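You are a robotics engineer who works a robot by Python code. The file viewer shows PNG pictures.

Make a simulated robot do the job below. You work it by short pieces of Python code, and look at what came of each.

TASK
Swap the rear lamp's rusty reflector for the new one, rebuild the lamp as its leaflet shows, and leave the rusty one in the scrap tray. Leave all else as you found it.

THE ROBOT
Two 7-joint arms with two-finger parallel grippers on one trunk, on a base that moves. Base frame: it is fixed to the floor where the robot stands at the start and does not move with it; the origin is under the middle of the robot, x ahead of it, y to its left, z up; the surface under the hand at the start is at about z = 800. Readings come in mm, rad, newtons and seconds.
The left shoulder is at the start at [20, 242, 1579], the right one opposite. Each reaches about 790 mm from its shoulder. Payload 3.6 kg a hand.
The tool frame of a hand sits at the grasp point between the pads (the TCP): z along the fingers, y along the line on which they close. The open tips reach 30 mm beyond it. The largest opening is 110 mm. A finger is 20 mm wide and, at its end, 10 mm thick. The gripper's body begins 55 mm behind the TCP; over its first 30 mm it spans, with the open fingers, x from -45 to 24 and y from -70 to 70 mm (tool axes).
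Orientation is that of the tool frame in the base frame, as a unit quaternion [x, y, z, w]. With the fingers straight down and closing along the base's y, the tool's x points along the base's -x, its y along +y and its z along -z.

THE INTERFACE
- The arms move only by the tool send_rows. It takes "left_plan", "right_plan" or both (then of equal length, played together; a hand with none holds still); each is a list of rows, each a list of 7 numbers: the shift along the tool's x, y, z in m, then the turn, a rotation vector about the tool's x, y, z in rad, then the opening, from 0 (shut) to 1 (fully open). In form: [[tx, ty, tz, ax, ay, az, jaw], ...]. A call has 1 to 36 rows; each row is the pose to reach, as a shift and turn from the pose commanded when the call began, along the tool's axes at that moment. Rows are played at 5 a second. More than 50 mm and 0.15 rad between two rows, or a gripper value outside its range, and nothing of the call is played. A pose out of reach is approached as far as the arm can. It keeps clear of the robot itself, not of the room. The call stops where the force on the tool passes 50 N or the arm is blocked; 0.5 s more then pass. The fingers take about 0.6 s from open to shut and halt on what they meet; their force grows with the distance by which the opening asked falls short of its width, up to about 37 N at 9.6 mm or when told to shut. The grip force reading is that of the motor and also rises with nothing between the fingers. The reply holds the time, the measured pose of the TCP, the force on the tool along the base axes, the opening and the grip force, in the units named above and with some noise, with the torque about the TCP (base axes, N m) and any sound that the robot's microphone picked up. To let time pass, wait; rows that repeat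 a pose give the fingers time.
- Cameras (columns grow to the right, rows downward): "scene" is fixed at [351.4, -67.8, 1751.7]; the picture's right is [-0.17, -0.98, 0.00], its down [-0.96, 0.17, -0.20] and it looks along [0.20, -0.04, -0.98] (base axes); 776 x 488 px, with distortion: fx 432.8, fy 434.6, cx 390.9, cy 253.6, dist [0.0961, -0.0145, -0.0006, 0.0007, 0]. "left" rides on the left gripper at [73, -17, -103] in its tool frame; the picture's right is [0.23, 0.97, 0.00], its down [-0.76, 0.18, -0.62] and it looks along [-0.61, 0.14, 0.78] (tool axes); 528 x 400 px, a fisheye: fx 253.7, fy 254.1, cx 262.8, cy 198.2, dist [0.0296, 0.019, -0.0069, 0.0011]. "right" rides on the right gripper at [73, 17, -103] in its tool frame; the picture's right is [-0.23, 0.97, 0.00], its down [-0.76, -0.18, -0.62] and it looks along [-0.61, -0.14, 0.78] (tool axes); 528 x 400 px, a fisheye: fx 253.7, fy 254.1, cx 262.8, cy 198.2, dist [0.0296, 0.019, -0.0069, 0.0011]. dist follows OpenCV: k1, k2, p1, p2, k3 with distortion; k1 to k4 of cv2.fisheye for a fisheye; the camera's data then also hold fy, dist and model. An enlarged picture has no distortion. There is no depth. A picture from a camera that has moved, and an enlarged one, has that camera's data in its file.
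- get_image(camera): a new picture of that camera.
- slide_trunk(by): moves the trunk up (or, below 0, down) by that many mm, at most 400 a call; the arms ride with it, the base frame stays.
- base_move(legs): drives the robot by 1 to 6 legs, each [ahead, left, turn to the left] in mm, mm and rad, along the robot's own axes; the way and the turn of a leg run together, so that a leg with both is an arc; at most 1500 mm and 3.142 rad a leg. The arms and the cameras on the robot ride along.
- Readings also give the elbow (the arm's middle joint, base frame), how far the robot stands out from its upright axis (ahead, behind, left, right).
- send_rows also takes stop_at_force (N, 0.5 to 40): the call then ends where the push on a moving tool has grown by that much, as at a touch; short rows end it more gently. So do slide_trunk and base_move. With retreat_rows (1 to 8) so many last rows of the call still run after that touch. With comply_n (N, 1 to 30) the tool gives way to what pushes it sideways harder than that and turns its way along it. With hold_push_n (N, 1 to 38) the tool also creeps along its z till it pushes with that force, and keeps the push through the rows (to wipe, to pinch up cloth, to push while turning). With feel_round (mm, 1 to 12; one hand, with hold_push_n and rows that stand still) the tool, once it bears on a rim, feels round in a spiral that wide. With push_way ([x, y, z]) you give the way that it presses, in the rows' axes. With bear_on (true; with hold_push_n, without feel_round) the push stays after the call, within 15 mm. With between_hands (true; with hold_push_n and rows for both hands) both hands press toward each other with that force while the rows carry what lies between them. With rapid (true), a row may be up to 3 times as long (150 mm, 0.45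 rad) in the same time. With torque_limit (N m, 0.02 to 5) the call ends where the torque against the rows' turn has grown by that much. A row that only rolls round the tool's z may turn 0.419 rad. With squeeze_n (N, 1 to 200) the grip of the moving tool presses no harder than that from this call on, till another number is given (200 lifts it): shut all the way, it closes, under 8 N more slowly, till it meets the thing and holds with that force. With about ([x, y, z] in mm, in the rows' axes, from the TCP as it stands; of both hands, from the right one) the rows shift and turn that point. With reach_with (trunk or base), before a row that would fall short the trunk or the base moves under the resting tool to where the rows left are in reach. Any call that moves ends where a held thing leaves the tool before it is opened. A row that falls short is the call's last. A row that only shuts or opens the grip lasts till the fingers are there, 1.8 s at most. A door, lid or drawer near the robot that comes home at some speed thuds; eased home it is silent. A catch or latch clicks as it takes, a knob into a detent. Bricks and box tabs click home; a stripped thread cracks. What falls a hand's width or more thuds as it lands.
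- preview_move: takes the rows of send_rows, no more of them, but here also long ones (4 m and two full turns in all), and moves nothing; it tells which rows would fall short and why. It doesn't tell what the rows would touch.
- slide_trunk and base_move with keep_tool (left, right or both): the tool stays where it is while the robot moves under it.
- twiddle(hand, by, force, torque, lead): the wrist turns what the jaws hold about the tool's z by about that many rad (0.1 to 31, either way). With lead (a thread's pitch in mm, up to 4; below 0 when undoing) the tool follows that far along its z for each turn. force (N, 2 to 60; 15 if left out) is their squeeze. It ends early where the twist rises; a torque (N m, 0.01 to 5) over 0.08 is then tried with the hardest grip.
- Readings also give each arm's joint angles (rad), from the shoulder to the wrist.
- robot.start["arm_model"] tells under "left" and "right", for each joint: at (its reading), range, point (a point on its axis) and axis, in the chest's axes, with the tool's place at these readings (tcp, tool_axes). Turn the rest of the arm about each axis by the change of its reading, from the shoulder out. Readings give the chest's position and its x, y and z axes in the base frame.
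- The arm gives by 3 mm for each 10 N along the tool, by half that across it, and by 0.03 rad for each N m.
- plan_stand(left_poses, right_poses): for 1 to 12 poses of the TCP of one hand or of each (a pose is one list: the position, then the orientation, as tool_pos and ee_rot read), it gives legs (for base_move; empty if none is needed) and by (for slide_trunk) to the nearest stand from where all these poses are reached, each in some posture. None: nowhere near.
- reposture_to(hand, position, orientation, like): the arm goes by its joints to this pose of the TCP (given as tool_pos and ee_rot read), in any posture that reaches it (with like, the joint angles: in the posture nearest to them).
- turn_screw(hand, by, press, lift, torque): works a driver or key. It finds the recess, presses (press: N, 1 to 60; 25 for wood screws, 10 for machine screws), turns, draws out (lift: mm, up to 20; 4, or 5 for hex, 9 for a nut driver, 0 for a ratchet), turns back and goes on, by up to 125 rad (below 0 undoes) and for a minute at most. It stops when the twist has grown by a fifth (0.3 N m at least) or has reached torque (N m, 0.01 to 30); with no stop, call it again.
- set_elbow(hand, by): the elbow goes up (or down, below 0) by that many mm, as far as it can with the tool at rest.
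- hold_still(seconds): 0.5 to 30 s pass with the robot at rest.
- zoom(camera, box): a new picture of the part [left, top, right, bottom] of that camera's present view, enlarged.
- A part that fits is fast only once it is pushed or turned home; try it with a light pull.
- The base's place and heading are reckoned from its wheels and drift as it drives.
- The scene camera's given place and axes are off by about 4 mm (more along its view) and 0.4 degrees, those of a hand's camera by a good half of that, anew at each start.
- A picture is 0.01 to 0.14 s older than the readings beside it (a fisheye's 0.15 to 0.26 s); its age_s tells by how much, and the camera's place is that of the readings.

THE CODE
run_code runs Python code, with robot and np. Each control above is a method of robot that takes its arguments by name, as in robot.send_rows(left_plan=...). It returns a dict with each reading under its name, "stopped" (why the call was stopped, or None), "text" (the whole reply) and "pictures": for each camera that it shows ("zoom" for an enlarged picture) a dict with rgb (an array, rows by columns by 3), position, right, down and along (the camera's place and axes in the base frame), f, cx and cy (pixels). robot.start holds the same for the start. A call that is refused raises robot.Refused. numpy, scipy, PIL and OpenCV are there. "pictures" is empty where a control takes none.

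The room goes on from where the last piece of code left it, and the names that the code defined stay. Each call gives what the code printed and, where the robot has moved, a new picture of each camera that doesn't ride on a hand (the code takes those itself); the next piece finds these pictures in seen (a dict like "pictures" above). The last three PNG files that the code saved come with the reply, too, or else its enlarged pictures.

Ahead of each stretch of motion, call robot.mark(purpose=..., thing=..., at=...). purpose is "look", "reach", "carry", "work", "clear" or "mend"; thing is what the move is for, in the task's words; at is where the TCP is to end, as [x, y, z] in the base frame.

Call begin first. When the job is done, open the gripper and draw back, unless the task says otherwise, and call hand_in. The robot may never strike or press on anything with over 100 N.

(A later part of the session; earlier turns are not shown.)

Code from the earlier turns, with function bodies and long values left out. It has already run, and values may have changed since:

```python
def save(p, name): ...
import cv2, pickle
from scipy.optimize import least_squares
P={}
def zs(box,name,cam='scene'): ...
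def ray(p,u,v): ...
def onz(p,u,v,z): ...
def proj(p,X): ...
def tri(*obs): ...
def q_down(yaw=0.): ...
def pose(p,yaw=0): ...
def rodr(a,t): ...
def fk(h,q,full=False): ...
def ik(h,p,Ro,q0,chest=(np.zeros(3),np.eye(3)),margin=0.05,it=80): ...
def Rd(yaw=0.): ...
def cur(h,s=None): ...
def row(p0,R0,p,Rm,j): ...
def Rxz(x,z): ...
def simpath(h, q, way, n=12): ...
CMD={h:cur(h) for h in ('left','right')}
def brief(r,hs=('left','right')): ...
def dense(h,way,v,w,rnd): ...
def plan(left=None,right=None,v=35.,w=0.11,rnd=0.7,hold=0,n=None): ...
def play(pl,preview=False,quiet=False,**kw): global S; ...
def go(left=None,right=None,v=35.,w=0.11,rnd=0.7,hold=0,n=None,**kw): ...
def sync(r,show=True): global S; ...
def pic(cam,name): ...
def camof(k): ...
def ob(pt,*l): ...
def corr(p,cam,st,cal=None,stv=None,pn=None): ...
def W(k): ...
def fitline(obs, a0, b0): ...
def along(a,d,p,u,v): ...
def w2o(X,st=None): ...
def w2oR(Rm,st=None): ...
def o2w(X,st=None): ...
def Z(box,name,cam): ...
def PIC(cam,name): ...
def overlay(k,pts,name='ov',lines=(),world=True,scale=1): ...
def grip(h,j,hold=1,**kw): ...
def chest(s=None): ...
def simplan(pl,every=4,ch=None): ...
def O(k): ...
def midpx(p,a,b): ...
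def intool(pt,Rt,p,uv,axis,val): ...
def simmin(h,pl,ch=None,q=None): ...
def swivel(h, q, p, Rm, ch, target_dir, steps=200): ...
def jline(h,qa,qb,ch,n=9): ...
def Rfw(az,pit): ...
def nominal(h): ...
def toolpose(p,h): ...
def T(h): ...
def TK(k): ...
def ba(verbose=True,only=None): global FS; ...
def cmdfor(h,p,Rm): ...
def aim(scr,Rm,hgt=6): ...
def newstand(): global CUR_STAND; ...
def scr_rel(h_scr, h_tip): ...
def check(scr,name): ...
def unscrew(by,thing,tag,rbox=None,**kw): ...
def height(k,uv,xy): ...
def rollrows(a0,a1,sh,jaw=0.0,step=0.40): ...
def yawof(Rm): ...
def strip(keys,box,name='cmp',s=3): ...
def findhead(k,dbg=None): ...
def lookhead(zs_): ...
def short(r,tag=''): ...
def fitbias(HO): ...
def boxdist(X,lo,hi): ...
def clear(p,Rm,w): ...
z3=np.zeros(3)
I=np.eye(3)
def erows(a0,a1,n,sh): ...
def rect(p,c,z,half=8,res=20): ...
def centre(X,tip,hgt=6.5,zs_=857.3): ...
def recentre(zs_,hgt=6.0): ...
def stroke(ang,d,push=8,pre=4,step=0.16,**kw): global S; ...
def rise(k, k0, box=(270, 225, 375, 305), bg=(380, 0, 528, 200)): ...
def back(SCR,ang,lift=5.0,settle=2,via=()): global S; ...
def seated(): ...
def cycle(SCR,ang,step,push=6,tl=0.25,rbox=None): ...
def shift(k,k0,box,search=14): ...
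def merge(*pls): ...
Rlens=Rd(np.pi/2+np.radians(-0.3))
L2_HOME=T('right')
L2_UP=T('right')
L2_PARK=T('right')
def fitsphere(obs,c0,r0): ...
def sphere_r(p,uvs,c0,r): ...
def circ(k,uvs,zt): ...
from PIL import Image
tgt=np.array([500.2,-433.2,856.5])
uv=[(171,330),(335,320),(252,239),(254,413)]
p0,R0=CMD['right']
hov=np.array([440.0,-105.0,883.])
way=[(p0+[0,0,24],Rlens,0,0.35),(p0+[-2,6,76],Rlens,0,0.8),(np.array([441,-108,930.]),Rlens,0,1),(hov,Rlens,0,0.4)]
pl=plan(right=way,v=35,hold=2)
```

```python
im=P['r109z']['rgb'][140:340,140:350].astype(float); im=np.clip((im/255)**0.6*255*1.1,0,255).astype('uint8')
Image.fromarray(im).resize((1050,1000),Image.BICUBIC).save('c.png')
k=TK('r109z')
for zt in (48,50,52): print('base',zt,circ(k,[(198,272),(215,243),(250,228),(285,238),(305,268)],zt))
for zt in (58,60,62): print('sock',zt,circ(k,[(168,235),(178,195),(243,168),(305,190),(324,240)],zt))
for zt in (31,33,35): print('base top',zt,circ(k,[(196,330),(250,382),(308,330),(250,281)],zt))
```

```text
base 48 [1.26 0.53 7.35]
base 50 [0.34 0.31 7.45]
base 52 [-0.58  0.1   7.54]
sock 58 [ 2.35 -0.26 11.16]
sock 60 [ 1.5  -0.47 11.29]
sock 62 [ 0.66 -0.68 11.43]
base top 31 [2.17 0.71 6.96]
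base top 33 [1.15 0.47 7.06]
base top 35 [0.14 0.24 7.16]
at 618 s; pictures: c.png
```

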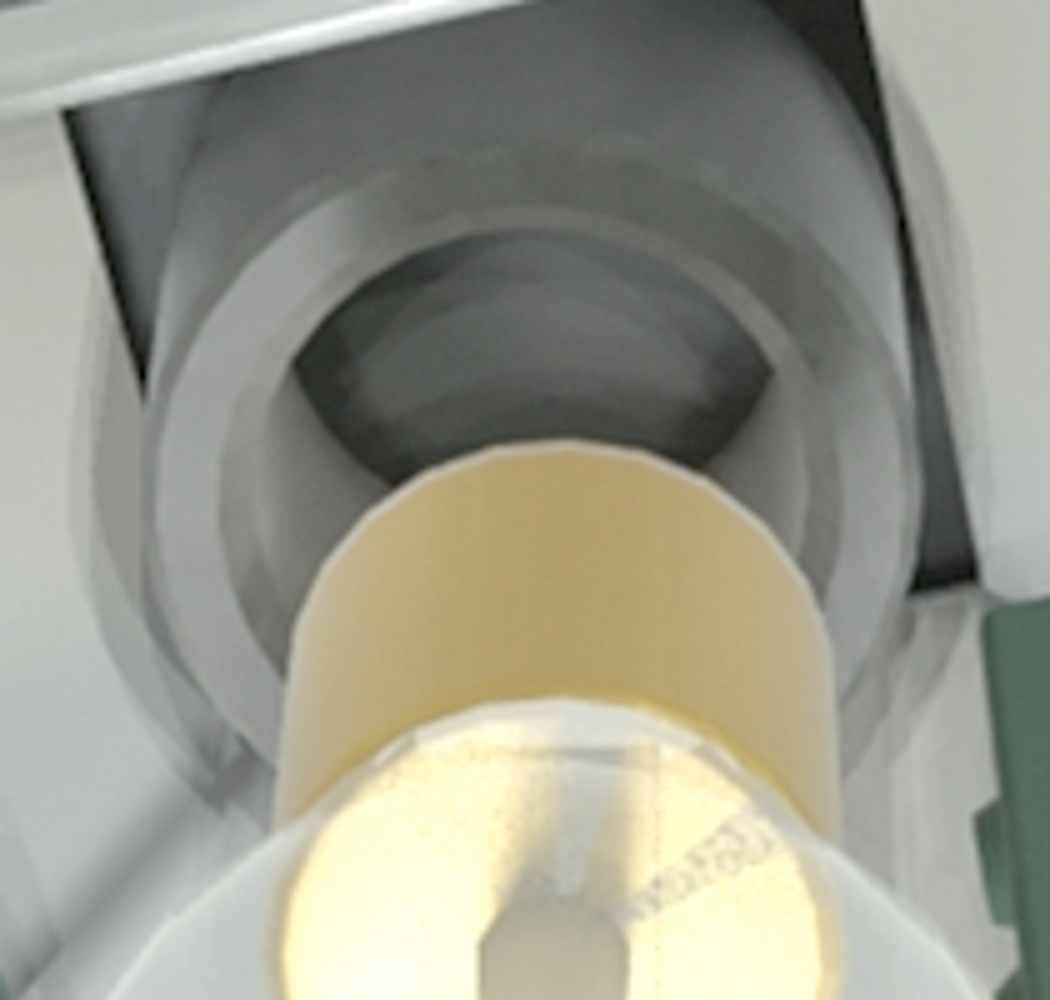

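```python
robot.mark(purpose='work',thing='bulb',at=[439.6,-105,861])
p0,R0=CMD['right']
way=[(p0+[0.5,-1.8,-5],Rlens,0,1),(p0+[0.5,-1.8,-24],Rlens,0,1)]
r=go(right=way,v=2,stop_at_force=3)
print(T('right'))
PIC('right','r110')
Z([215,90,315,190],'r110z','right')
```

```text
t 620.6 stopped: stopped in row 9 (right hand): the force on the tool changed by as much as was asked; the commanded pose now lies on the row's line, as far along as the tool got
  right [ 439.4 -105.7  869.2] dp [0. 0. 0.] dr(mrad) [0. 0. 0.] F [0.9, -0.2, 1.5] T [0.05, 0.01, 0.02] w 23.7 gf 14.3
     q [ 0.53  0.54 -1.2   1.9   1.24 -1.91  0.23] elbow [315.6, -365.1, 1081.9]
  base [133.1, 6.5, 0.006] out [419.0, 317.0, 616.0, 446.0] chest [152.3, 10.5, 1329.1] [0.9987, 0.007, -0.0507]
  >> right joints allow a turn about the tool's z of: [3.316, -3.316]
  >> stops so far: 1
  >> stopped in row 9 (right hand): the force on the tool changed by as much as was asked; the commanded pose now lies on the row's line, as far along as the tool got
(array([ 439.51, -105.03,  870.3 ]), array([[-0.01, -1.  ,  0.01],
       [-1.  ,  0.01,  0.01],
       [-0.01, -0.01, -1.  ]]))
at 621 s; pictures: scene, r110.png, r110z.png
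```

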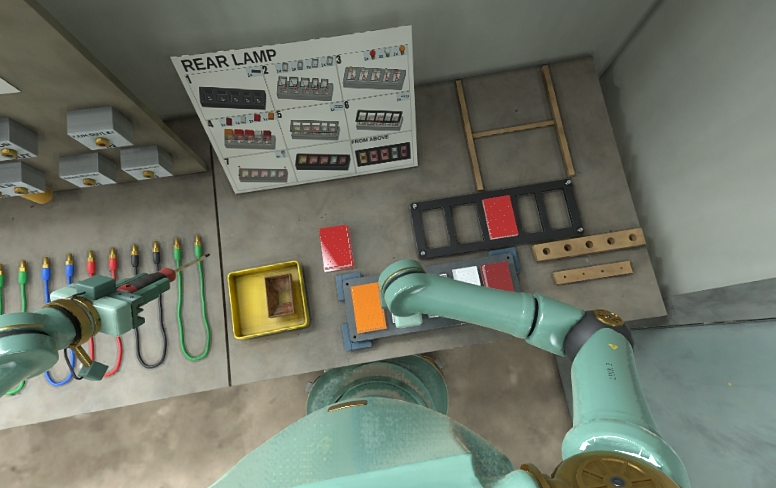

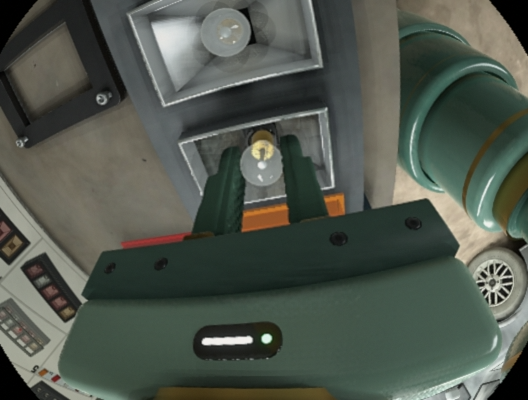

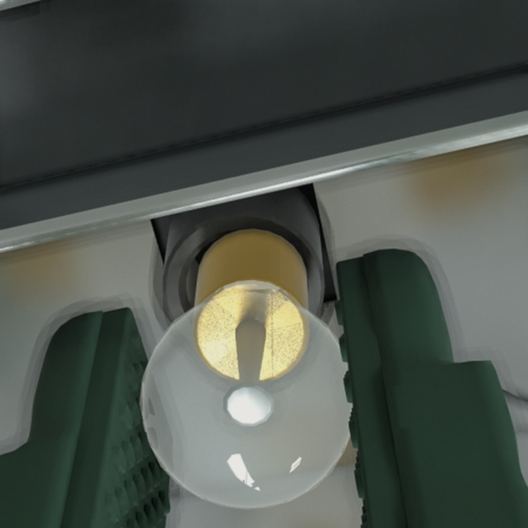

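```python
im=P['r110z']['rgb'][170:370,140:350].astype(float); im=np.clip((im/255)**0.55*255*1.1,0,255).astype('uint8')
Image.fromarray(im).resize((1050,1000),Image.BICUBIC).save('c.png')
```

```text
at 621 s; pictures: c.png
```

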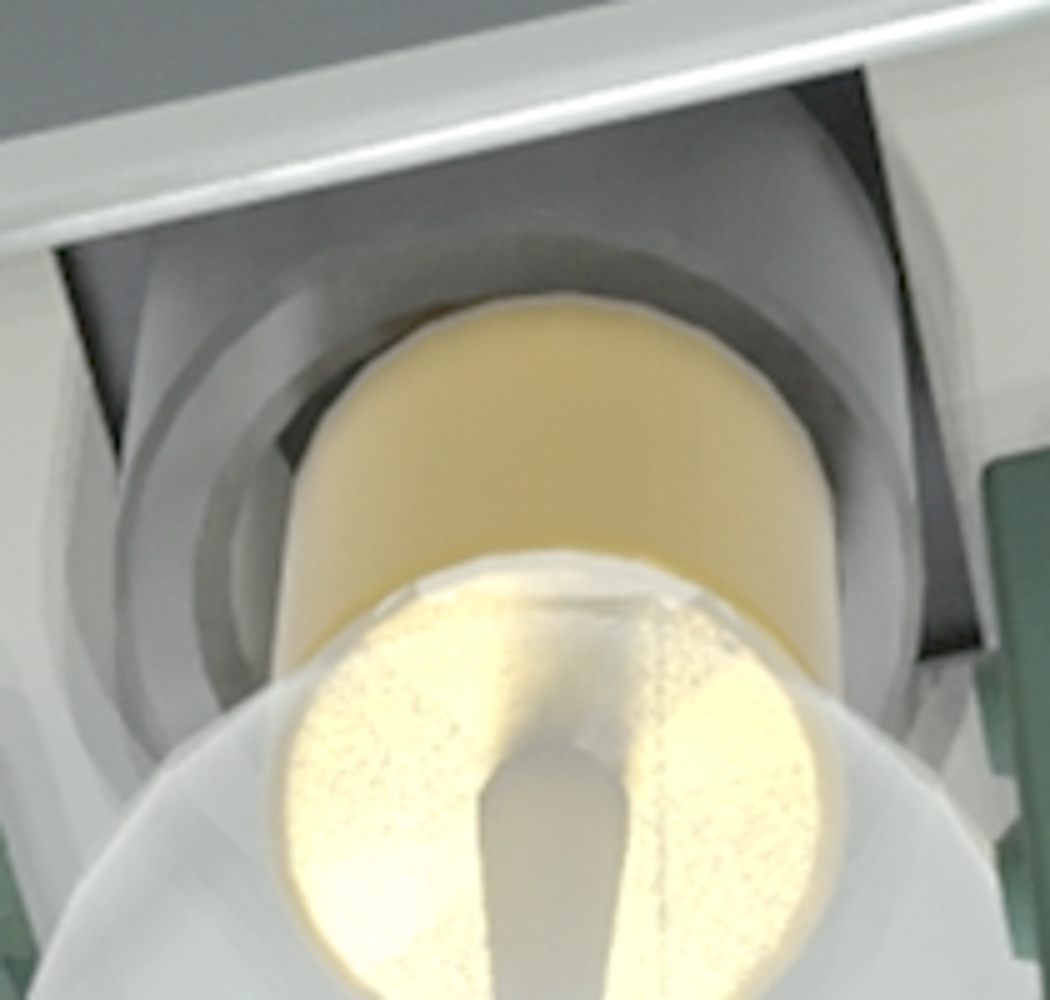

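```python
p0,R0=CMD['right']
rows=[(p0+[0.7,0.3,0],R0,0),(p0+[1.3,0.5,0],R0,0)]+[(p0+[1.3,0.5,0],R0,0)]*10
r=play({'right':rows},hold_push_n=3)
print(T('right'))
PIC('right','r111')
Z([215,90,315,190],'r111z','right')
```

```text
t 623.1 stopped: None
  right [ 439.8 -106.5  862.5] dp [0. 0. 0.] dr(mrad) [0. 0. 0.] F [0.6, 0.9, -0.2] T [0.05, -0.06, -0.01] w 23.7 gf 14.8
     q [ 0.52  0.53 -1.2   1.87  1.22 -1.88  0.2 ] elbow [309.8, -364.0, 1080.4]
  base [133.1, 6.5, 0.006] out [419.0, 317.0, 616.0, 444.0] chest [152.3, 10.5, 1329.1] [0.9987, 0.007, -0.0508]
  >> right joints allow a turn about the tool's z of: [3.316, -3.316]
  >> stops so far: 1
(array([ 440.3 , -104.27,  861.12]), array([[-0.01, -1.  ,  0.  ],
       [-1.  ,  0.01,  0.01],
       [-0.01, -0.  , -1.  ]]))
at 623 s; pictures: scene, r111.png, r111z.png
```

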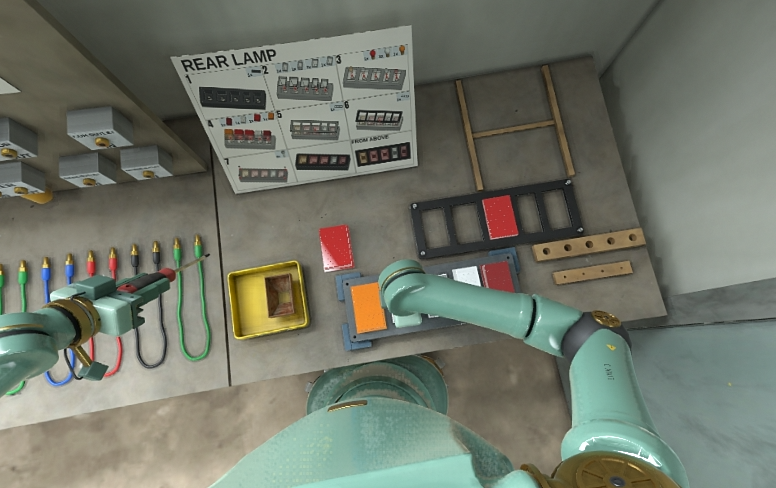

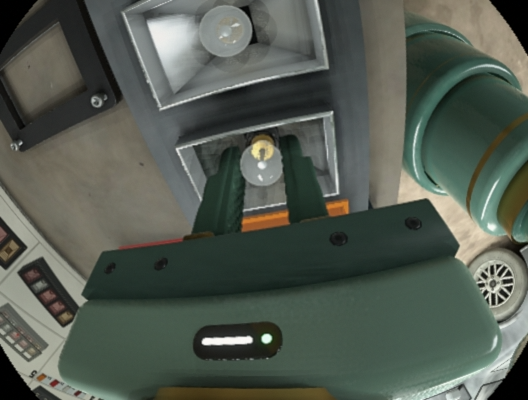

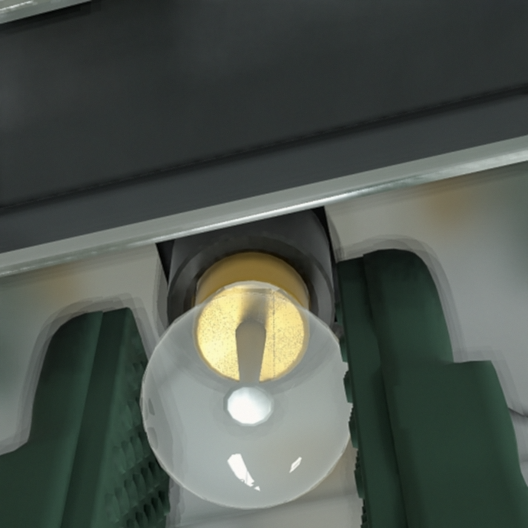

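```python
p0,R0=CMD['right']
r=play({'right':[(p0+[0.2,0.3,0],R0,0)]*8},hold_push_n=10)
print(T('right'))
PIC('right','r112')
Z([215,90,315,190],'r112z','right')
```

```text
t 624.9 stopped: None
  right [ 442.2 -104.6  858.3] dp [0. 0. 0.] dr(mrad) [0. 0. 0.] F [-1.0, 0.5, 9.5] T [0.01, -0.03, -0.04] w 23.7 gf 15.0
     q [ 0.52  0.52 -1.2   1.86  1.21 -1.86  0.19] elbow [310.9, -361.0, 1078.6]
  base [133.1, 6.5, 0.006] out [419.0, 317.0, 616.0, 442.0] chest [151.6, 10.6, 1329.1] [0.9987, 0.007, -0.0502]
  >> right joints allow a turn about the tool's z of: [3.316, -3.316]
  >> heard: snap
  >> stops so far: 1
(array([ 440.57, -103.87,  856.93]), array([[-0.01, -1.  ,  0.01],
       [-1.  ,  0.01,  0.01],
       [-0.01, -0.01, -1.  ]]))
at 625 s; pictures: scene, r112.png, r112z.png
```

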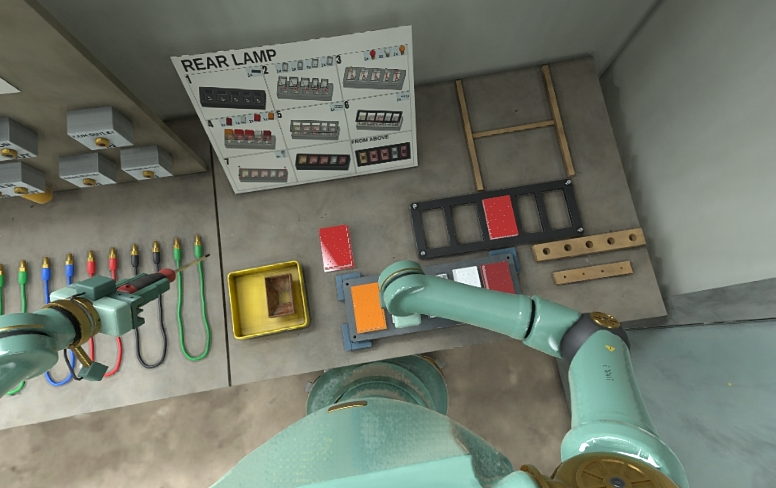

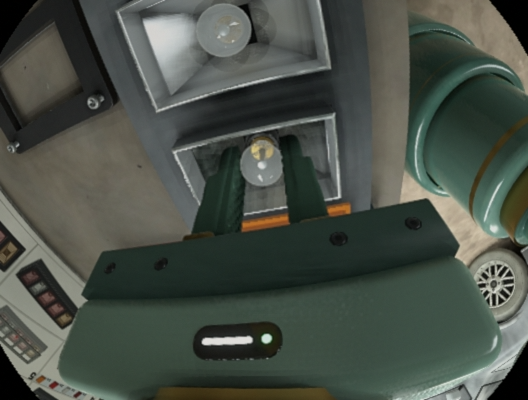

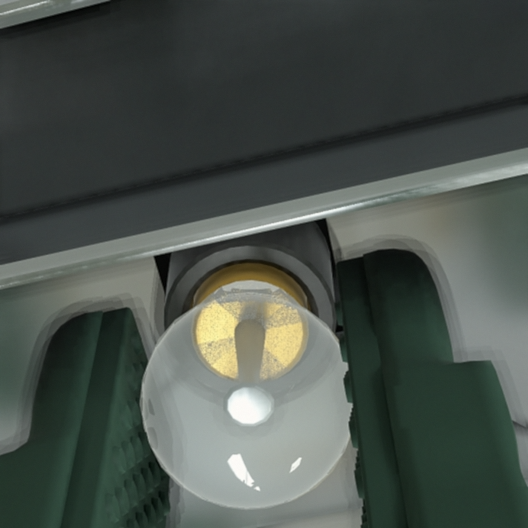

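```python
p0,R0=CMD['right']
r=play({'right':[(p0+[0,0,0.8],R0,0)]*3})
```

```text
t 625.6 stopped: None
  right [ 442.2 -104.6  858.3] dp [ 0.   0.  -0.8] dr(mrad) [0. 0. 0.] F [-1.6, 0.9, 6.1] T [0.02, -0.05, -0.01] w 23.7 gf 13.9
     q [ 0.52  0.52 -1.2   1.86  1.21 -1.86  0.19] elbow [310.7, -363.4, 1079.7]
  base [133.1, 6.5, 0.006] out [419.0, 317.0, 616.0, 442.0] chest [151.8, 10.6, 1329.1] [0.9987, 0.0071, -0.0503]
  >> right joints allow a turn about the tool's z of: [3.316, -3.316]
  >> stops so far: 1
at 626 s; pictures: scene
```

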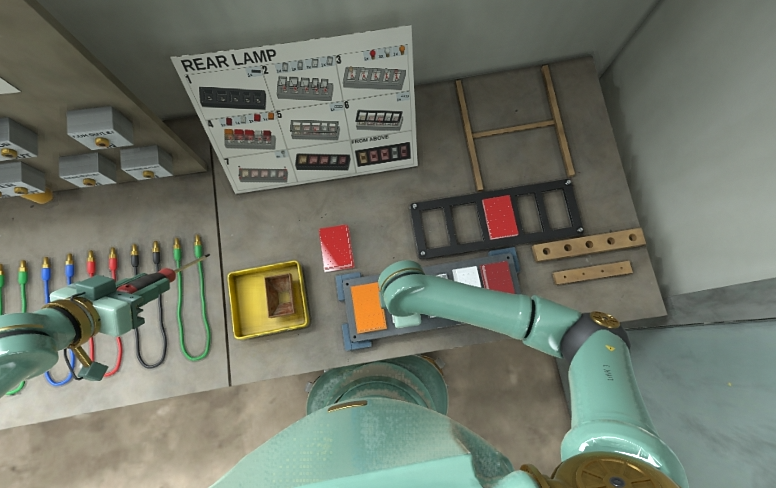

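```python
p0,R0=CMD['right']
r=play({'right':[(p0+[0,0,1.2],R0,0)]+[(p0+[0,0,2.2],R0,0)]*3})
Z([215,90,315,190],'r113z','right')
```

```text
t 626.5 stopped: None
  right [ 442.2 -104.7  858.4] dp [ 0.  -0.1 -2.9] dr(mrad) [-1.  1. -0.] F [-2.0, 2.6, 0.9] T [0.04, -0.07, 0.02] w 23.7 gf 13.9
     q [ 0.52  0.52 -1.2   1.86  1.21 -1.86  0.19] elbow [310.7, -363.4, 1079.7]
  base [133.1, 6.5, 0.006] out [419.0, 317.0, 616.0, 442.0] chest [151.9, 10.6, 1329.1] [0.9987, 0.007, -0.0504]
  >> right joints allow a turn about the tool's z of: [3.316, -3.316]
  >> stops so far: 1
at 627 s; pictures: scene, r113z.png
```

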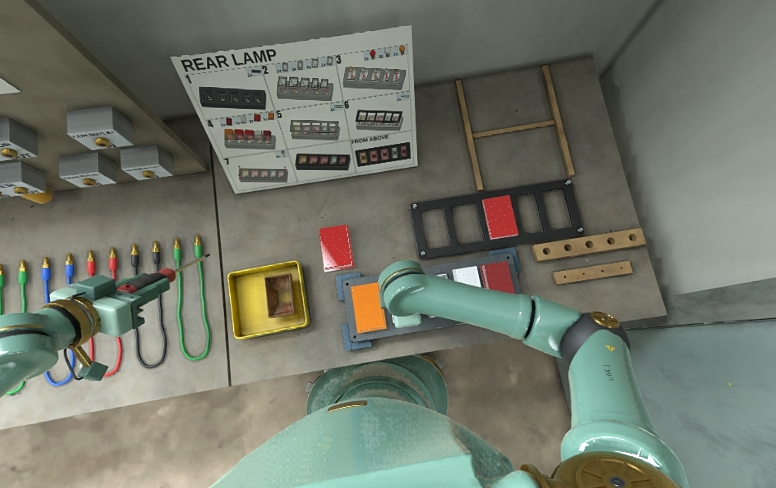

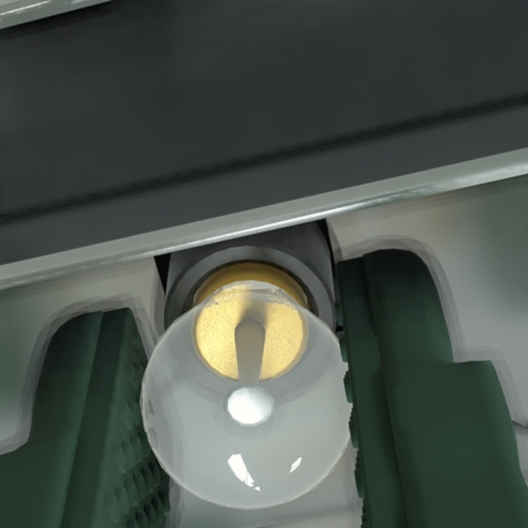

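```python
p0,R0=CMD['right']
r=play({'right':[(p0+[-0.2,0.3,1.1],R0,0)]*3})
Z([215,90,315,190],'r114z','right')
```

```text
t 627.2 stopped: None
  right [ 442.4 -104.7  858.4] dp [ 0.4 -0.4 -4. ] dr(mrad) [-1.  1. -0.] F [-2.7, 2.0, -1.1] T [0.02, -0.06, -0.01] w 23.7 gf 14.4
     q [ 0.52  0.52 -1.2   1.86  1.21 -1.86  0.19] elbow [310.7, -363.4, 1079.7]
  base [133.1, 6.5, 0.006] out [419.0, 317.0, 616.0, 442.0] chest [152.2, 10.7, 1329.1] [0.9987, 0.0071, -0.0506]
  >> right joints allow a turn about the tool's z of: [3.316, -3.316]
  >> stops so far: 1
at 627 s; pictures: scene, r114z.png
```

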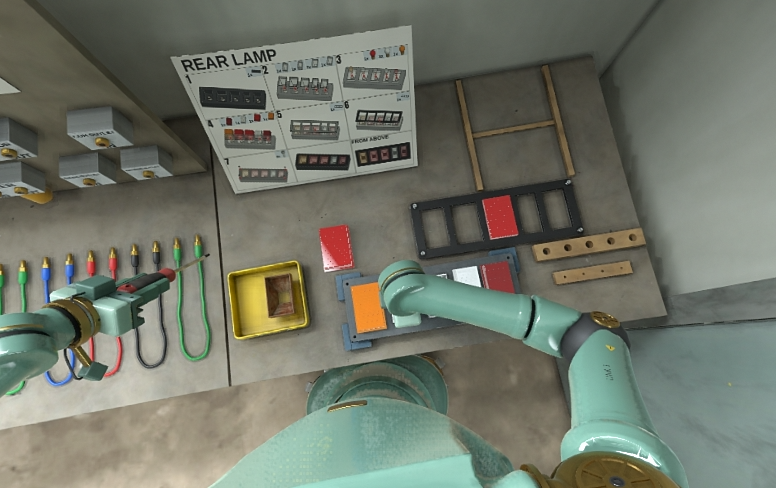

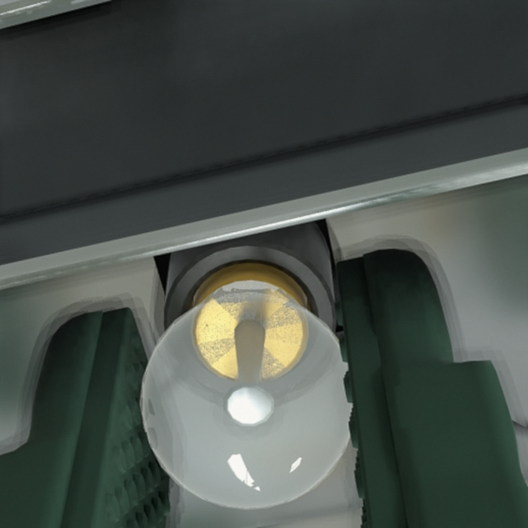

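```python
print(L2_PARK,np.degrees(yawof(L2_PARK[1])),L2_HOME,np.degrees(yawof(L2_HOME[1])),L2_UP)
p0,R0=CMD['right']
robot.mark(purpose='clear',thing='bulb',at=[441,-105,905])
r=play({'right':[(p0,R0,0.34)]},quiet=True); print(r['right_gripper_width'],r['right_contact_force'])
CMD['right']=cur('right'); p0,R0=CMD['right']; print(p0)
hov=L2_PARK[0]+[0,0,28]
way=[(p0+[-1,0,50],Rlens,0.34,0.7),(np.array([510,-45,912.]),Rlens,0.95,1),(hov+[-4,-3,36],Rlens,0.95,1),(hov,Rlens,0.95,0.5)]
pl=plan(right=way,v=30,hold=2)
# keep the jaws narrow until the tips are above the rims
pl['right']=[(p,Rm,(0.34 if (p[2]<903 and p[0]<470) else j)) for p,Rm,j in pl['right']]
print([(x[0].round(),round(x[2],2)) for x in pl['right']])
robot.mark(purpose='reach',thing='red lens',at=list(L2_PARK[0]))
r=play(pl)
print(T('right'))
PIC('right','r115')
Z([130,0,400,240],'r115z','right')
Z([375,270,430,330],'s115c','scene')
```

```text
(array([584.76,  17.01, 837.96]), array([[-0.01, -1.  , -0.  ],
       [-1.  ,  0.01, -0.  ],
       [ 0.  ,  0.  , -1.  ]])) 89.60106648297462 (array([ 439.69, -107.16,  878.18]), array([[-0.01, -1.  , -0.  ],
       [-1.  ,  0.01,  0.  ],
       [-0.  ,  0.  , -1.  ]])) 89.64589039317852 (array([ 439.61, -106.66,  892.37]), array([[-0.01, -1.  , -0.  ],
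       [-1.  ,  0.01, -0.  ],
       [ 0.  ,  0.  , -1.  ]]))
37.3 [0.5, 0.5, 0.1]
[ 442.2 -106.1  859.6]
[(array([ 442., -106.,  864.]), 0.34), (array([ 442., -106.,  877.]), 0.34), (array([ 443., -105.,  895.]), 0.34), (array([451., -97., 907.]), np.float64(0.95)), (array([469., -81., 910.]), np.float64(0.95)), (array([490., -63., 911.]), np.float64(0.95)), (array([510., -45., 911.]), np.float64(0.95)), (array([532., -27., 909.]), np.float64(0.95)), (array([553.,  -9., 906.]), np.float64(0.95)), (array([572.,   6., 901.]), np.float64(0.95)), (array([581.,  14., 891.]), np.float64(0.95)), (array([583.,  16., 878.]), np.float64(0.95)), (array([584.,  17., 869.]), np.float64(0.95)), (array([585.,  17., 866.]), 0.95), (array([585.,  17., 866.]), 0.95), (array([585.,  17., 866.]), 0.95)]
t 631.1 stopped: None
  right [582.5  18.3 864.4] dp [-2.26  1.29 -1.56] dr(mrad) [-1.  1.  5.] F [0.3, 0.6, -0.3] T [-0.03, 0.02, -0.02] w 104.3 gf 0.1
     q [ 0.83 -0.02 -1.17  1.02  1.24 -1.74 -0.1 ] elbow [400.9, -197.9, 1112.7]
  base [133.1, 6.5, 0.006] out [516.0, 317.0, 616.0, 303.0] chest [152.4, 10.4, 1329.1] [0.9987, 0.007, -0.0508]
  >> right joints allow a turn about the tool's z of: [3.316, -2.967]
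  >> stops so far: 1
(array([583.73,  19.43, 864.62]), array([[-0., -1., -0.],
       [-1.,  0., -0.],
       [ 0.,  0., -1.]]))
at 631 s; pictures: scene, r115.png, r115z.png, s115c.png
```

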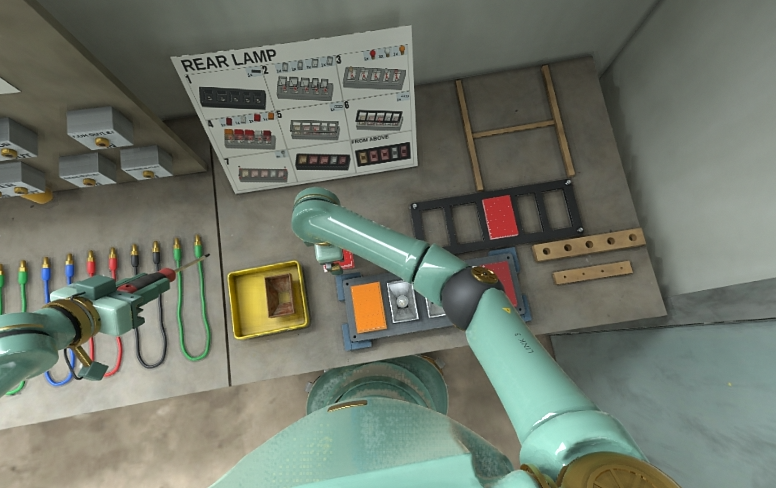

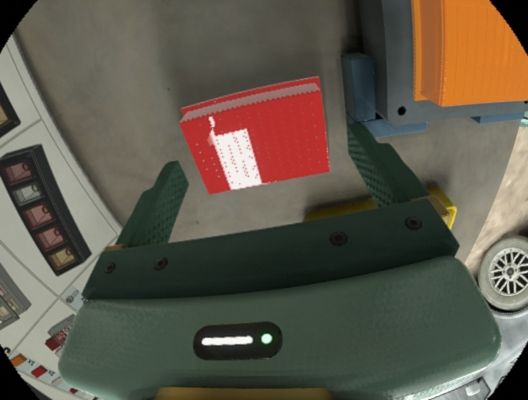

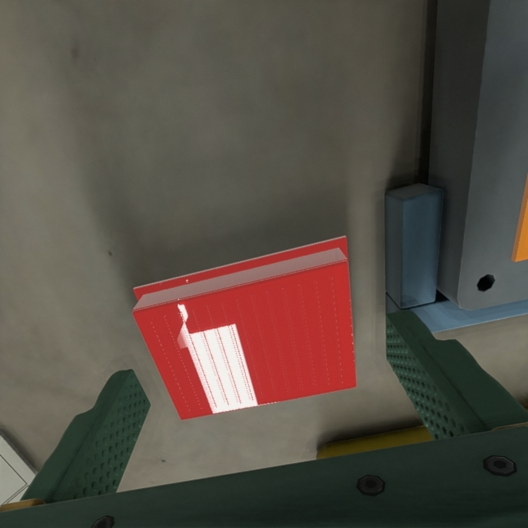

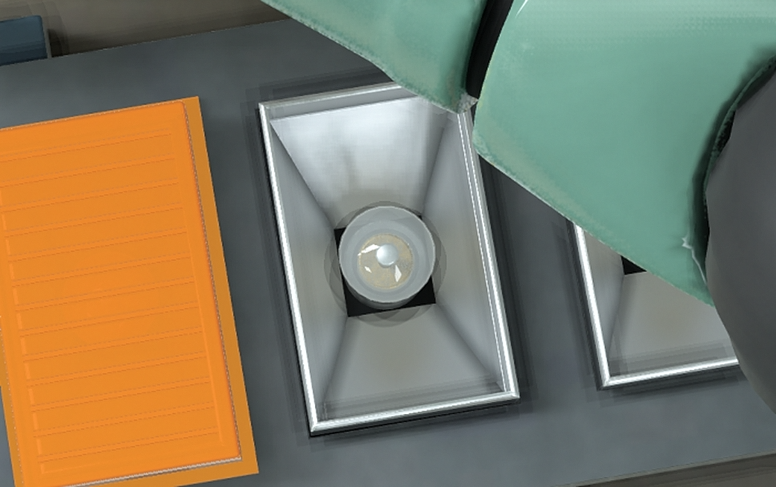

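```python
p=O('r115z')
for z in (823.5,824.5):
    Q=np.array([onz(p,*uv,z) for uv in [(132,310),(347,259),(357,386),(183,420)]])
    ax=(Q[0]-Q[1])+(Q[3]-Q[2])
    print(z,Q.mean(0),np.degrees(np.arctan2(ax[1],ax[0])),[np.linalg.norm(Q[i]-Q[(i+1)%4]).round(1) for i in range(4)])
print(onz(p,387,190,800),onz(p,387,295,800),onz(p,403,200,815),onz(p,403,307,815))
ims=[P[k]['rgb'] for k in ['r76','r77']]
Image.fromarray(np.hstack(ims)).save('old.png')
```

```text
823.5 [586.15  19.02 823.5 ] 0.06710428730789306 [np.float64(89.8), np.float64(59.2), np.float64(89.5), np.float64(59.9)]
824.5 [586.02  18.53 824.5 ] 0.06710428730789174 [np.float64(89.2), np.float64(58.8), np.float64(88.9), np.float64(59.5)]
[519.69 -26.45 800.  ] [520.23  16.52 800.  ] [517.97 -24.22 815.  ] [517.41  17.46 815.  ]
at 631 s; pictures: old.png
```

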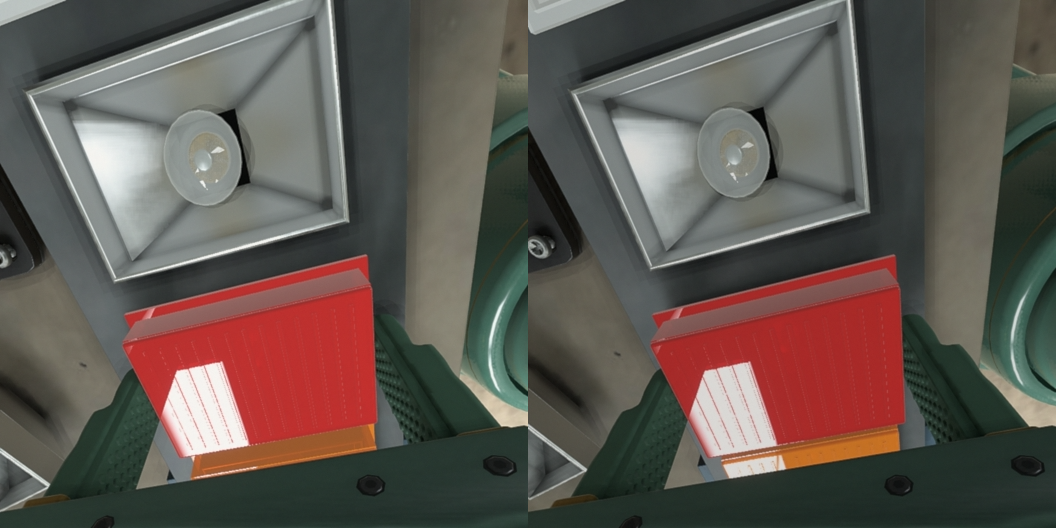

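```python
tgt=np.array([587.2,16.3,839.8])
r=go(right=[(tgt,Rlens,0.92,1)],v=9,hold=2)
print(T('right'))
Z([130,0,400,240],'r116z','right')
```

```text
t 632.8 stopped: None
  right [585.3  17.7 839.5] dp [-1.9  1.4 -0.3] dr(mrad) [-4.  1.  2.] F [0.2, 0.1, -0.2] T [0.0, 0.01, -0.02] w 100.9 gf 0.0
     q [ 0.82 -0.06 -1.18  0.88  1.18 -1.62 -0.2 ] elbow [397.1, -184.8, 1112.6]
  base [133.1, 6.5, 0.006] out [518.0, 317.0, 616.0, 300.0] chest [152.4, 10.5, 1329.1] [0.9987, 0.007, -0.0508]
  >> right joints allow a turn about the tool's z of: [3.316, -2.793]
  >> stops so far: 1
(array([586.03,  18.68, 839.  ]), array([[-0., -1., -0.],
       [-1.,  0., -0.],
       [ 0.,  0., -1.]]))
at 633 s; pictures: scene, r116z.png
```

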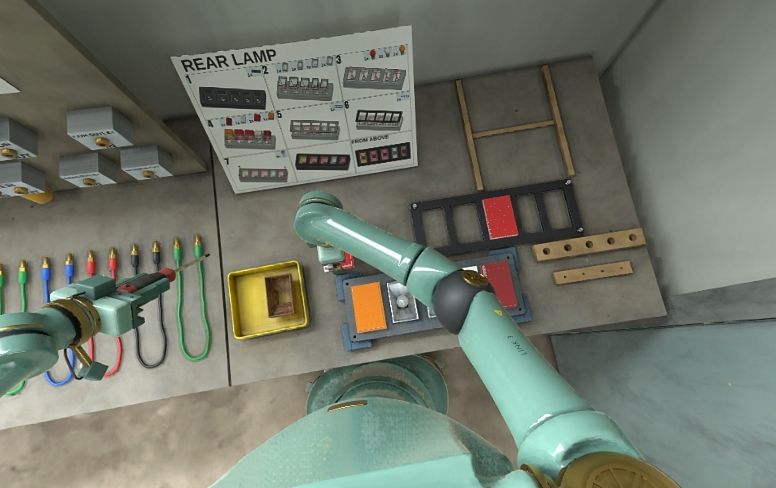

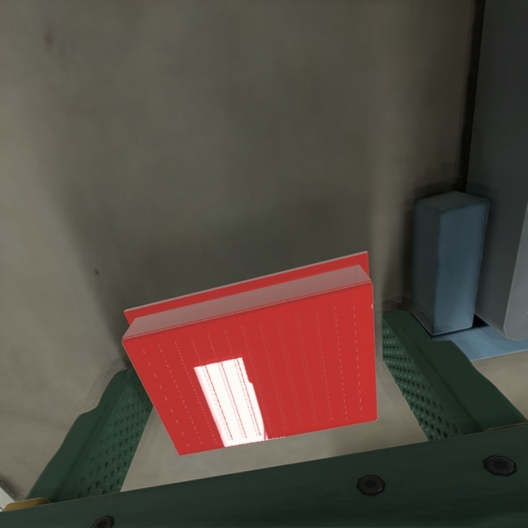

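```python
r=play({'right':[(tgt,Rlens,0.0)]*3},squeeze_n=20,quiet=True); print(r['right_gripper_width'],r['right_gripper_force'])
assert 87<r['right_gripper_width']<91
robot.mark(purpose='carry',thing='red lens',at=list(L2_HOME[0]))
hov=np.array([440.0,-106.5,897.])
way=[(tgt+[0,0,60],Rlens,0,0.7),(tgt+[-22,-18,84],Rlens,0,1),(np.array([441,-106,925.]),Rlens,0,1),(hov,Rlens,0,0.4)]
pl=plan(right=way,v=30,hold=2)
print([x[0].round() for x in pl['right']])
r=play(pl)
print(T('right'))
PIC('right','r117')
Z([130,0,400,240],'r117z','right')
Image.fromarray(np.hstack([P['r77']['rgb'],P['r117z']['rgb']])).resize((1584,792)).save('cmp.png')
```

```text
89.4 17.6
[array([587.,  16., 844.]), array([587.,  16., 857.]), array([587.,  16., 876.]), array([584.,  14., 894.]), array([574.,   5., 912.]), array([555., -10., 922.]), array([534., -28., 924.]), array([513., -46., 924.]), array([491., -64., 925.]), array([470., -82., 925.]), array([451., -97., 923.]), array([ 442., -105.,  917.]), array([ 440., -106.,  907.]), array([ 440., -106.,  899.]), array([ 440., -106.,  897.]), array([ 440., -106.,  897.]), array([ 440., -106.,  897.])]
t 637.7 stopped: None
  right [ 436.9 -102.3  897. ] dp [-3.1  4.2  0. ] dr(mrad) [-3.  3.  2.] F [-0.5, -0.3, 0.2] T [0.03, -0.02, -0.02] w 89.4 gf 17.4
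     q [ 0.55  0.53 -1.18  1.97  1.35 -2.04  0.33] elbow [317.8, -365.7, 1086.3]
  base [133.1, 6.5, 0.006] out [419.0, 317.0, 616.0, 447.0] chest [152.3, 10.3, 1328.9] [0.9987, 0.007, -0.0508]
  >> right joints allow a turn about the tool's z of: [3.142, -3.316]
  >> stops so far: 1
(array([ 436.77, -103.88,  896.78]), array([[-0., -1., -0.],
       [-1.,  0., -0.],
       [ 0.,  0., -1.]]))
at 638 s; pictures: scene, r117.png, r117z.png, cmp.png
```

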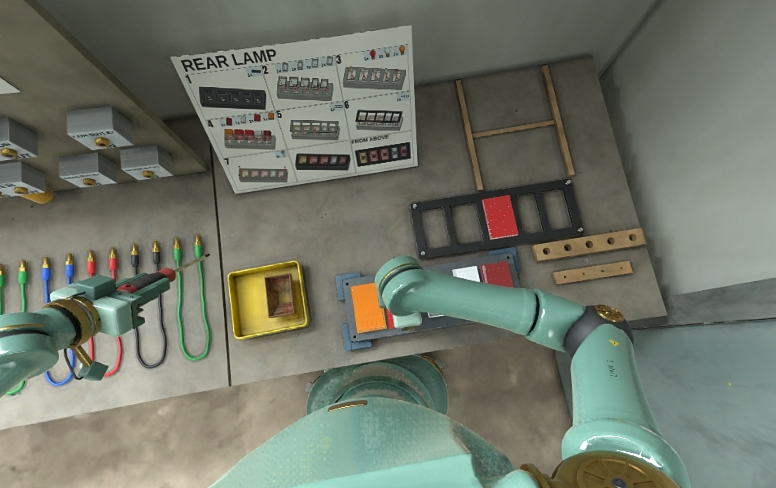

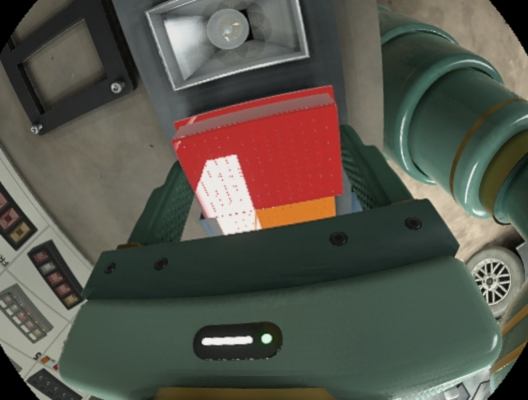

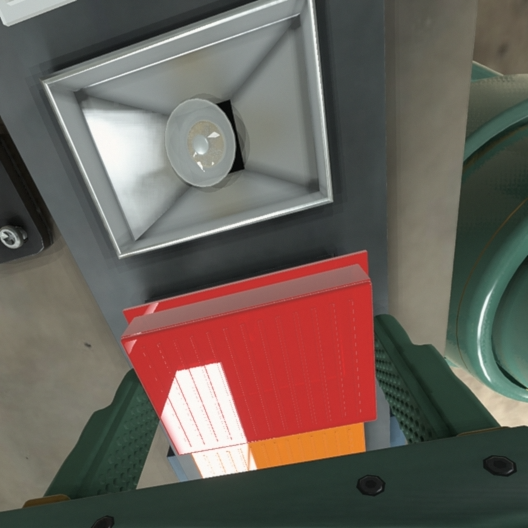

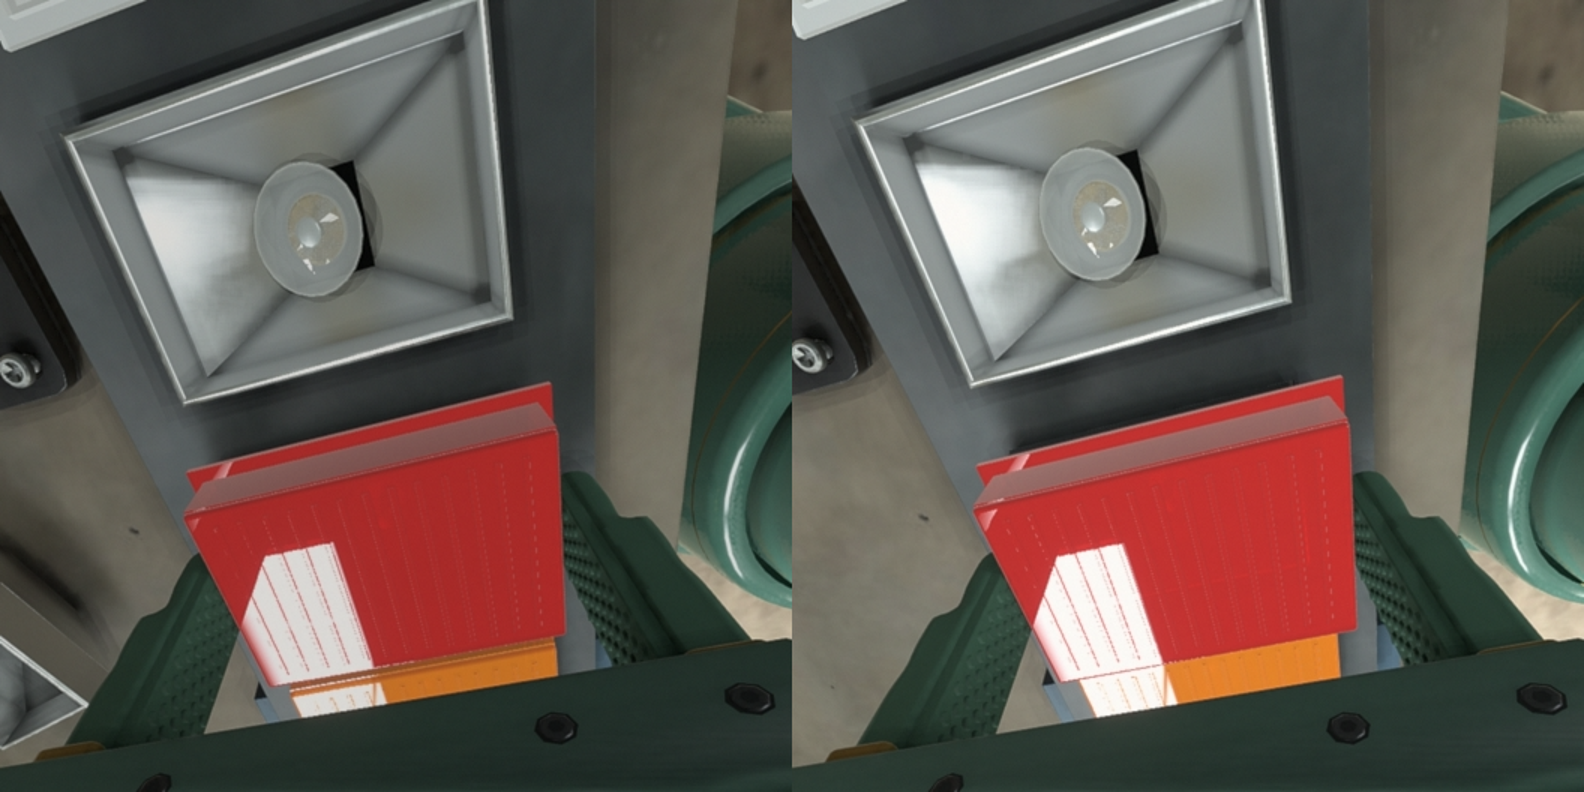

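```python
def reloc(k,X,uvs):
    # shift of the camera (odometry frame) that makes the landmarks X fall on uvs
    p=dict(O(k)); p0=np.array(p['position'],float)
    def f(d):
        p['position']=p0+d; return (proj(p,X)-np.array(uvs)).ravel()
    s=least_squares(f,np.zeros(3)); return s.x,np.abs(s.fun).max()
def tcp_of(k):
    p=O(k); t=TK(k); Mw=np.array([p['right'],p['down'],p['along']]).T; Mt=np.array([t['right'],t['down'],t['along']]).T
    Rt=Mw@np.linalg.inv(Mt); return np.array(p['position'])-Rt@np.array(t['position']),Rt
def crops(items,name='crops',h=14,s=10):
    out=[]
    for k,uvs in items:
        rowi=[]
        for u,v in uvs:
            c=cv2.getRectSubPix(P[k]['rgb'],(2*h+1,2*h+1),(float(u),float(v))); c=cv2.resize(c,None,fx=s,fy=s,interpolation=cv2.INTER_CUBIC)
            m=h*s+s//2; cv2.drawMarker(c,(m,m),(0,255,0),cv2.MARKER_CROSS,14,1); rowi.append(c)
        out.append(np.hstack(rowi))
    Image.fromarray(np.vstack(out)).save(name+'.png')
U={'r76':[(25,90),(116,281),(350,222)],'r77':[(42,90),(122,269),(342,213)],'r117z':[(41,80),(120,258),(333,202)]}
crops(U.items())
X3=np.array([onz(O('r76'),*uv,850.5) for uv in U['r76']]); print(X3,np.linalg.norm(X3[0]-X3[1]),np.linalg.norm(X3[2]-X3[1]))
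for k in U:
    d,e=reloc(k,X3,U[k]); t=tcp_of(k); print(k,t[0],d,e,t[0]+d,np.degrees(yawof(t[1])))
for k,uv in (('r76',[(125,314),(367,255)]),('r117z',[(123,311),(367,251)])):
    print(k,[intool(z3,I,TK(k),u,2,37) for u in uv])
```

```text
[[ 482.42 -205.66  850.5 ]
 [ 481.99 -152.83  850.5 ]
 [ 397.45 -152.15  850.5 ]] 52.825743431200955 84.54200031757522
r76 [ 439.69 -107.16  878.18] [0. 0. 0.] 1.1368683772161603e-13 [ 439.69 -107.16  878.18] 89.64589039317853
r77 [ 439.61 -106.66  892.37] [-0.43  0.59 -2.22] 0.9855610178933603 [ 439.17 -106.07  890.14] 89.69360267657022
r117z [ 436.77 -103.88  896.78] [ 0.82  1.03 -0.34] 0.5283299288896615 [ 437.6  -102.85  896.44] 89.72335489124227
r76 [array([ 30.56, -49.23,  37.  ]), array([30.94, 49.  , 37.  ])]
r117z [array([ 31.91, -49.46,  37.  ]), array([32.34, 49.06, 37.  ])]
at 638 s; pictures: crops.png
```

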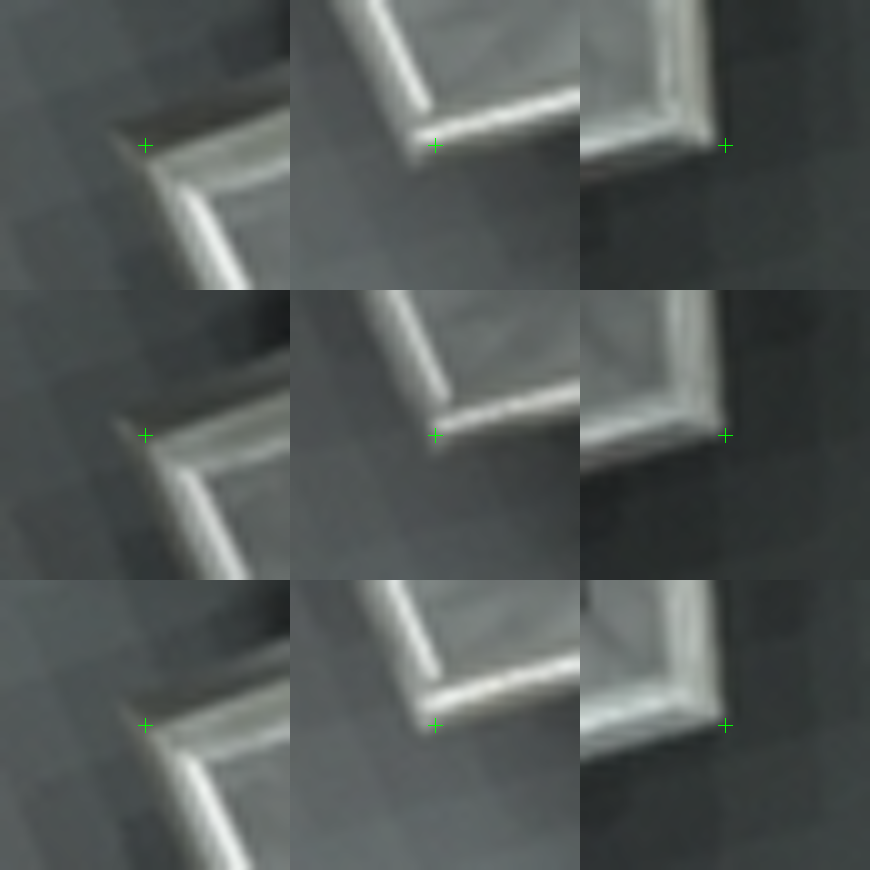

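```python
U={'r76':[(25.5,91.5),(114,281.5),(348.5,222)],'r77':[(42.7,91.7),(122,269.7),(342,213)],'r117z':[(41.7,81.2),(118.8,258),(333,201.3)]}
X3=np.array([onz(O('r76'),*uv,850.5) for uv in U['r76']])
for k in U:
    d,e=reloc(k,X3,U[k]); t=tcp_of(k); print(k,t[0],d,round(e,2),t[0]+d)
def track(k,X=None,ref='r117z',uref=None,h=9):
    # find the landmarks in picture k by matching patches of the reference picture
    X=X3 if X is None else X; uref=U[ref] if uref is None else uref
    g=lambda n: cv2.cvtColor(P[n]['rgb'],cv2.COLOR_RGB2GRAY).astype(np.float32)
    A,B=g(ref),g(k); out=[]; sc=[]
    for u0,uv in zip(uref,proj(O(k),X)):
        t=cv2.resize(cv2.getRectSubPix(A,(2*h+1,2*h+1),tuple(map(float,u0))),None,fx=5,fy=5,interpolation=cv2.INTER_CUBIC)
        H=h+12; w=cv2.resize(cv2.getRectSubPix(B,(2*H+1,2*H+1),tuple(map(float,uv))),None,fx=5,fy=5,interpolation=cv2.INTER_CUBIC)
        m=cv2.matchTemplate(w,t,cv2.TM_CCOEFF_NORMED); _,s,_,l=cv2.minMaxLoc(m)
        out.append(uv+np.array(l)/5-12); sc.append(round(s,2))
    d,e=reloc(k,X,out); t=tcp_of(k)
    print(k,'tcp',t[0]+d,'yaw',round(np.degrees(yawof(t[1])),2),'res',round(e,2),sc)
    return t[0]+d
for k in ('r76','r77','r94z','r105z','r117z'): track(k)
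```

```text
r76 [ 439.69 -107.16  878.18] [0. 0. 0.] 0.0 [ 439.69 -107.16  878.18]
r77 [ 439.61 -106.66  892.37] [ 0.01  0.46 -2.6 ] 0.45 [ 439.61 -106.21  889.77]
r117z [ 436.77 -103.88  896.78] [ 1.18  1.08 -0.58] 0.43 [ 437.96 -102.8   896.2 ]
r76 tcp [ 439.82 -107.24  877.92] yaw 89.65 res 0.92 [0.99, 0.98, 0.99]
r77 tcp [ 439.65 -106.13  889.52] yaw 89.69 res 0.97 [1.0, 0.98, 1.0]
r94z tcp [ 440.45 -104.4   872.43] yaw 90.03 res 1.35 [0.98, 0.99, 0.99]
r105z tcp [ 440.99 -104.52  872.26] yaw 90.09 res 1.23 [0.98, 0.99, 0.99]
r117z tcp [ 437.94 -102.8   896.26] yaw 89.72 res 0.41 [1.0, 1.0, 1.0]
at 638 s; pictures: none, as the robot has not moved
```

```python
p0,R0=CMD['right']
r=go(right=[(p0+[1.6,-2.4,-4.5],Rlens,0,1)],v=2,hold=2)
Z([130,0,400,240],'r118z','right'); c=track('r118z')
```

```text
t 639.2 stopped: None
  right [ 440.4 -107.7  891. ] dp [-1.2  1.2 -1.5] dr(mrad) [-3.  3.  2.] F [-0.3, 0.0, 0.5] T [-0.01, -0.01, -0.01] w 89.4 gf 17.5
     q [ 0.55  0.54 -1.18  1.96  1.33 -2.01  0.3 ] elbow [320.9, -370.9, 1083.5]
  base [133.1, 6.5, 0.006] out [419.0, 317.0, 616.0, 449.0] chest [152.4, 10.3, 1328.9] [0.9987, 0.007, -0.0508]
  >> right joints allow a turn about the tool's z of: [3.142, -3.316]
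  >> stops so far: 1
r118z tcp [ 439.69 -105.59  891.63] yaw 89.73 res 0.5 [1.0, 0.99, 1.0]
at 639 s; pictures: scene, r118z.png
```

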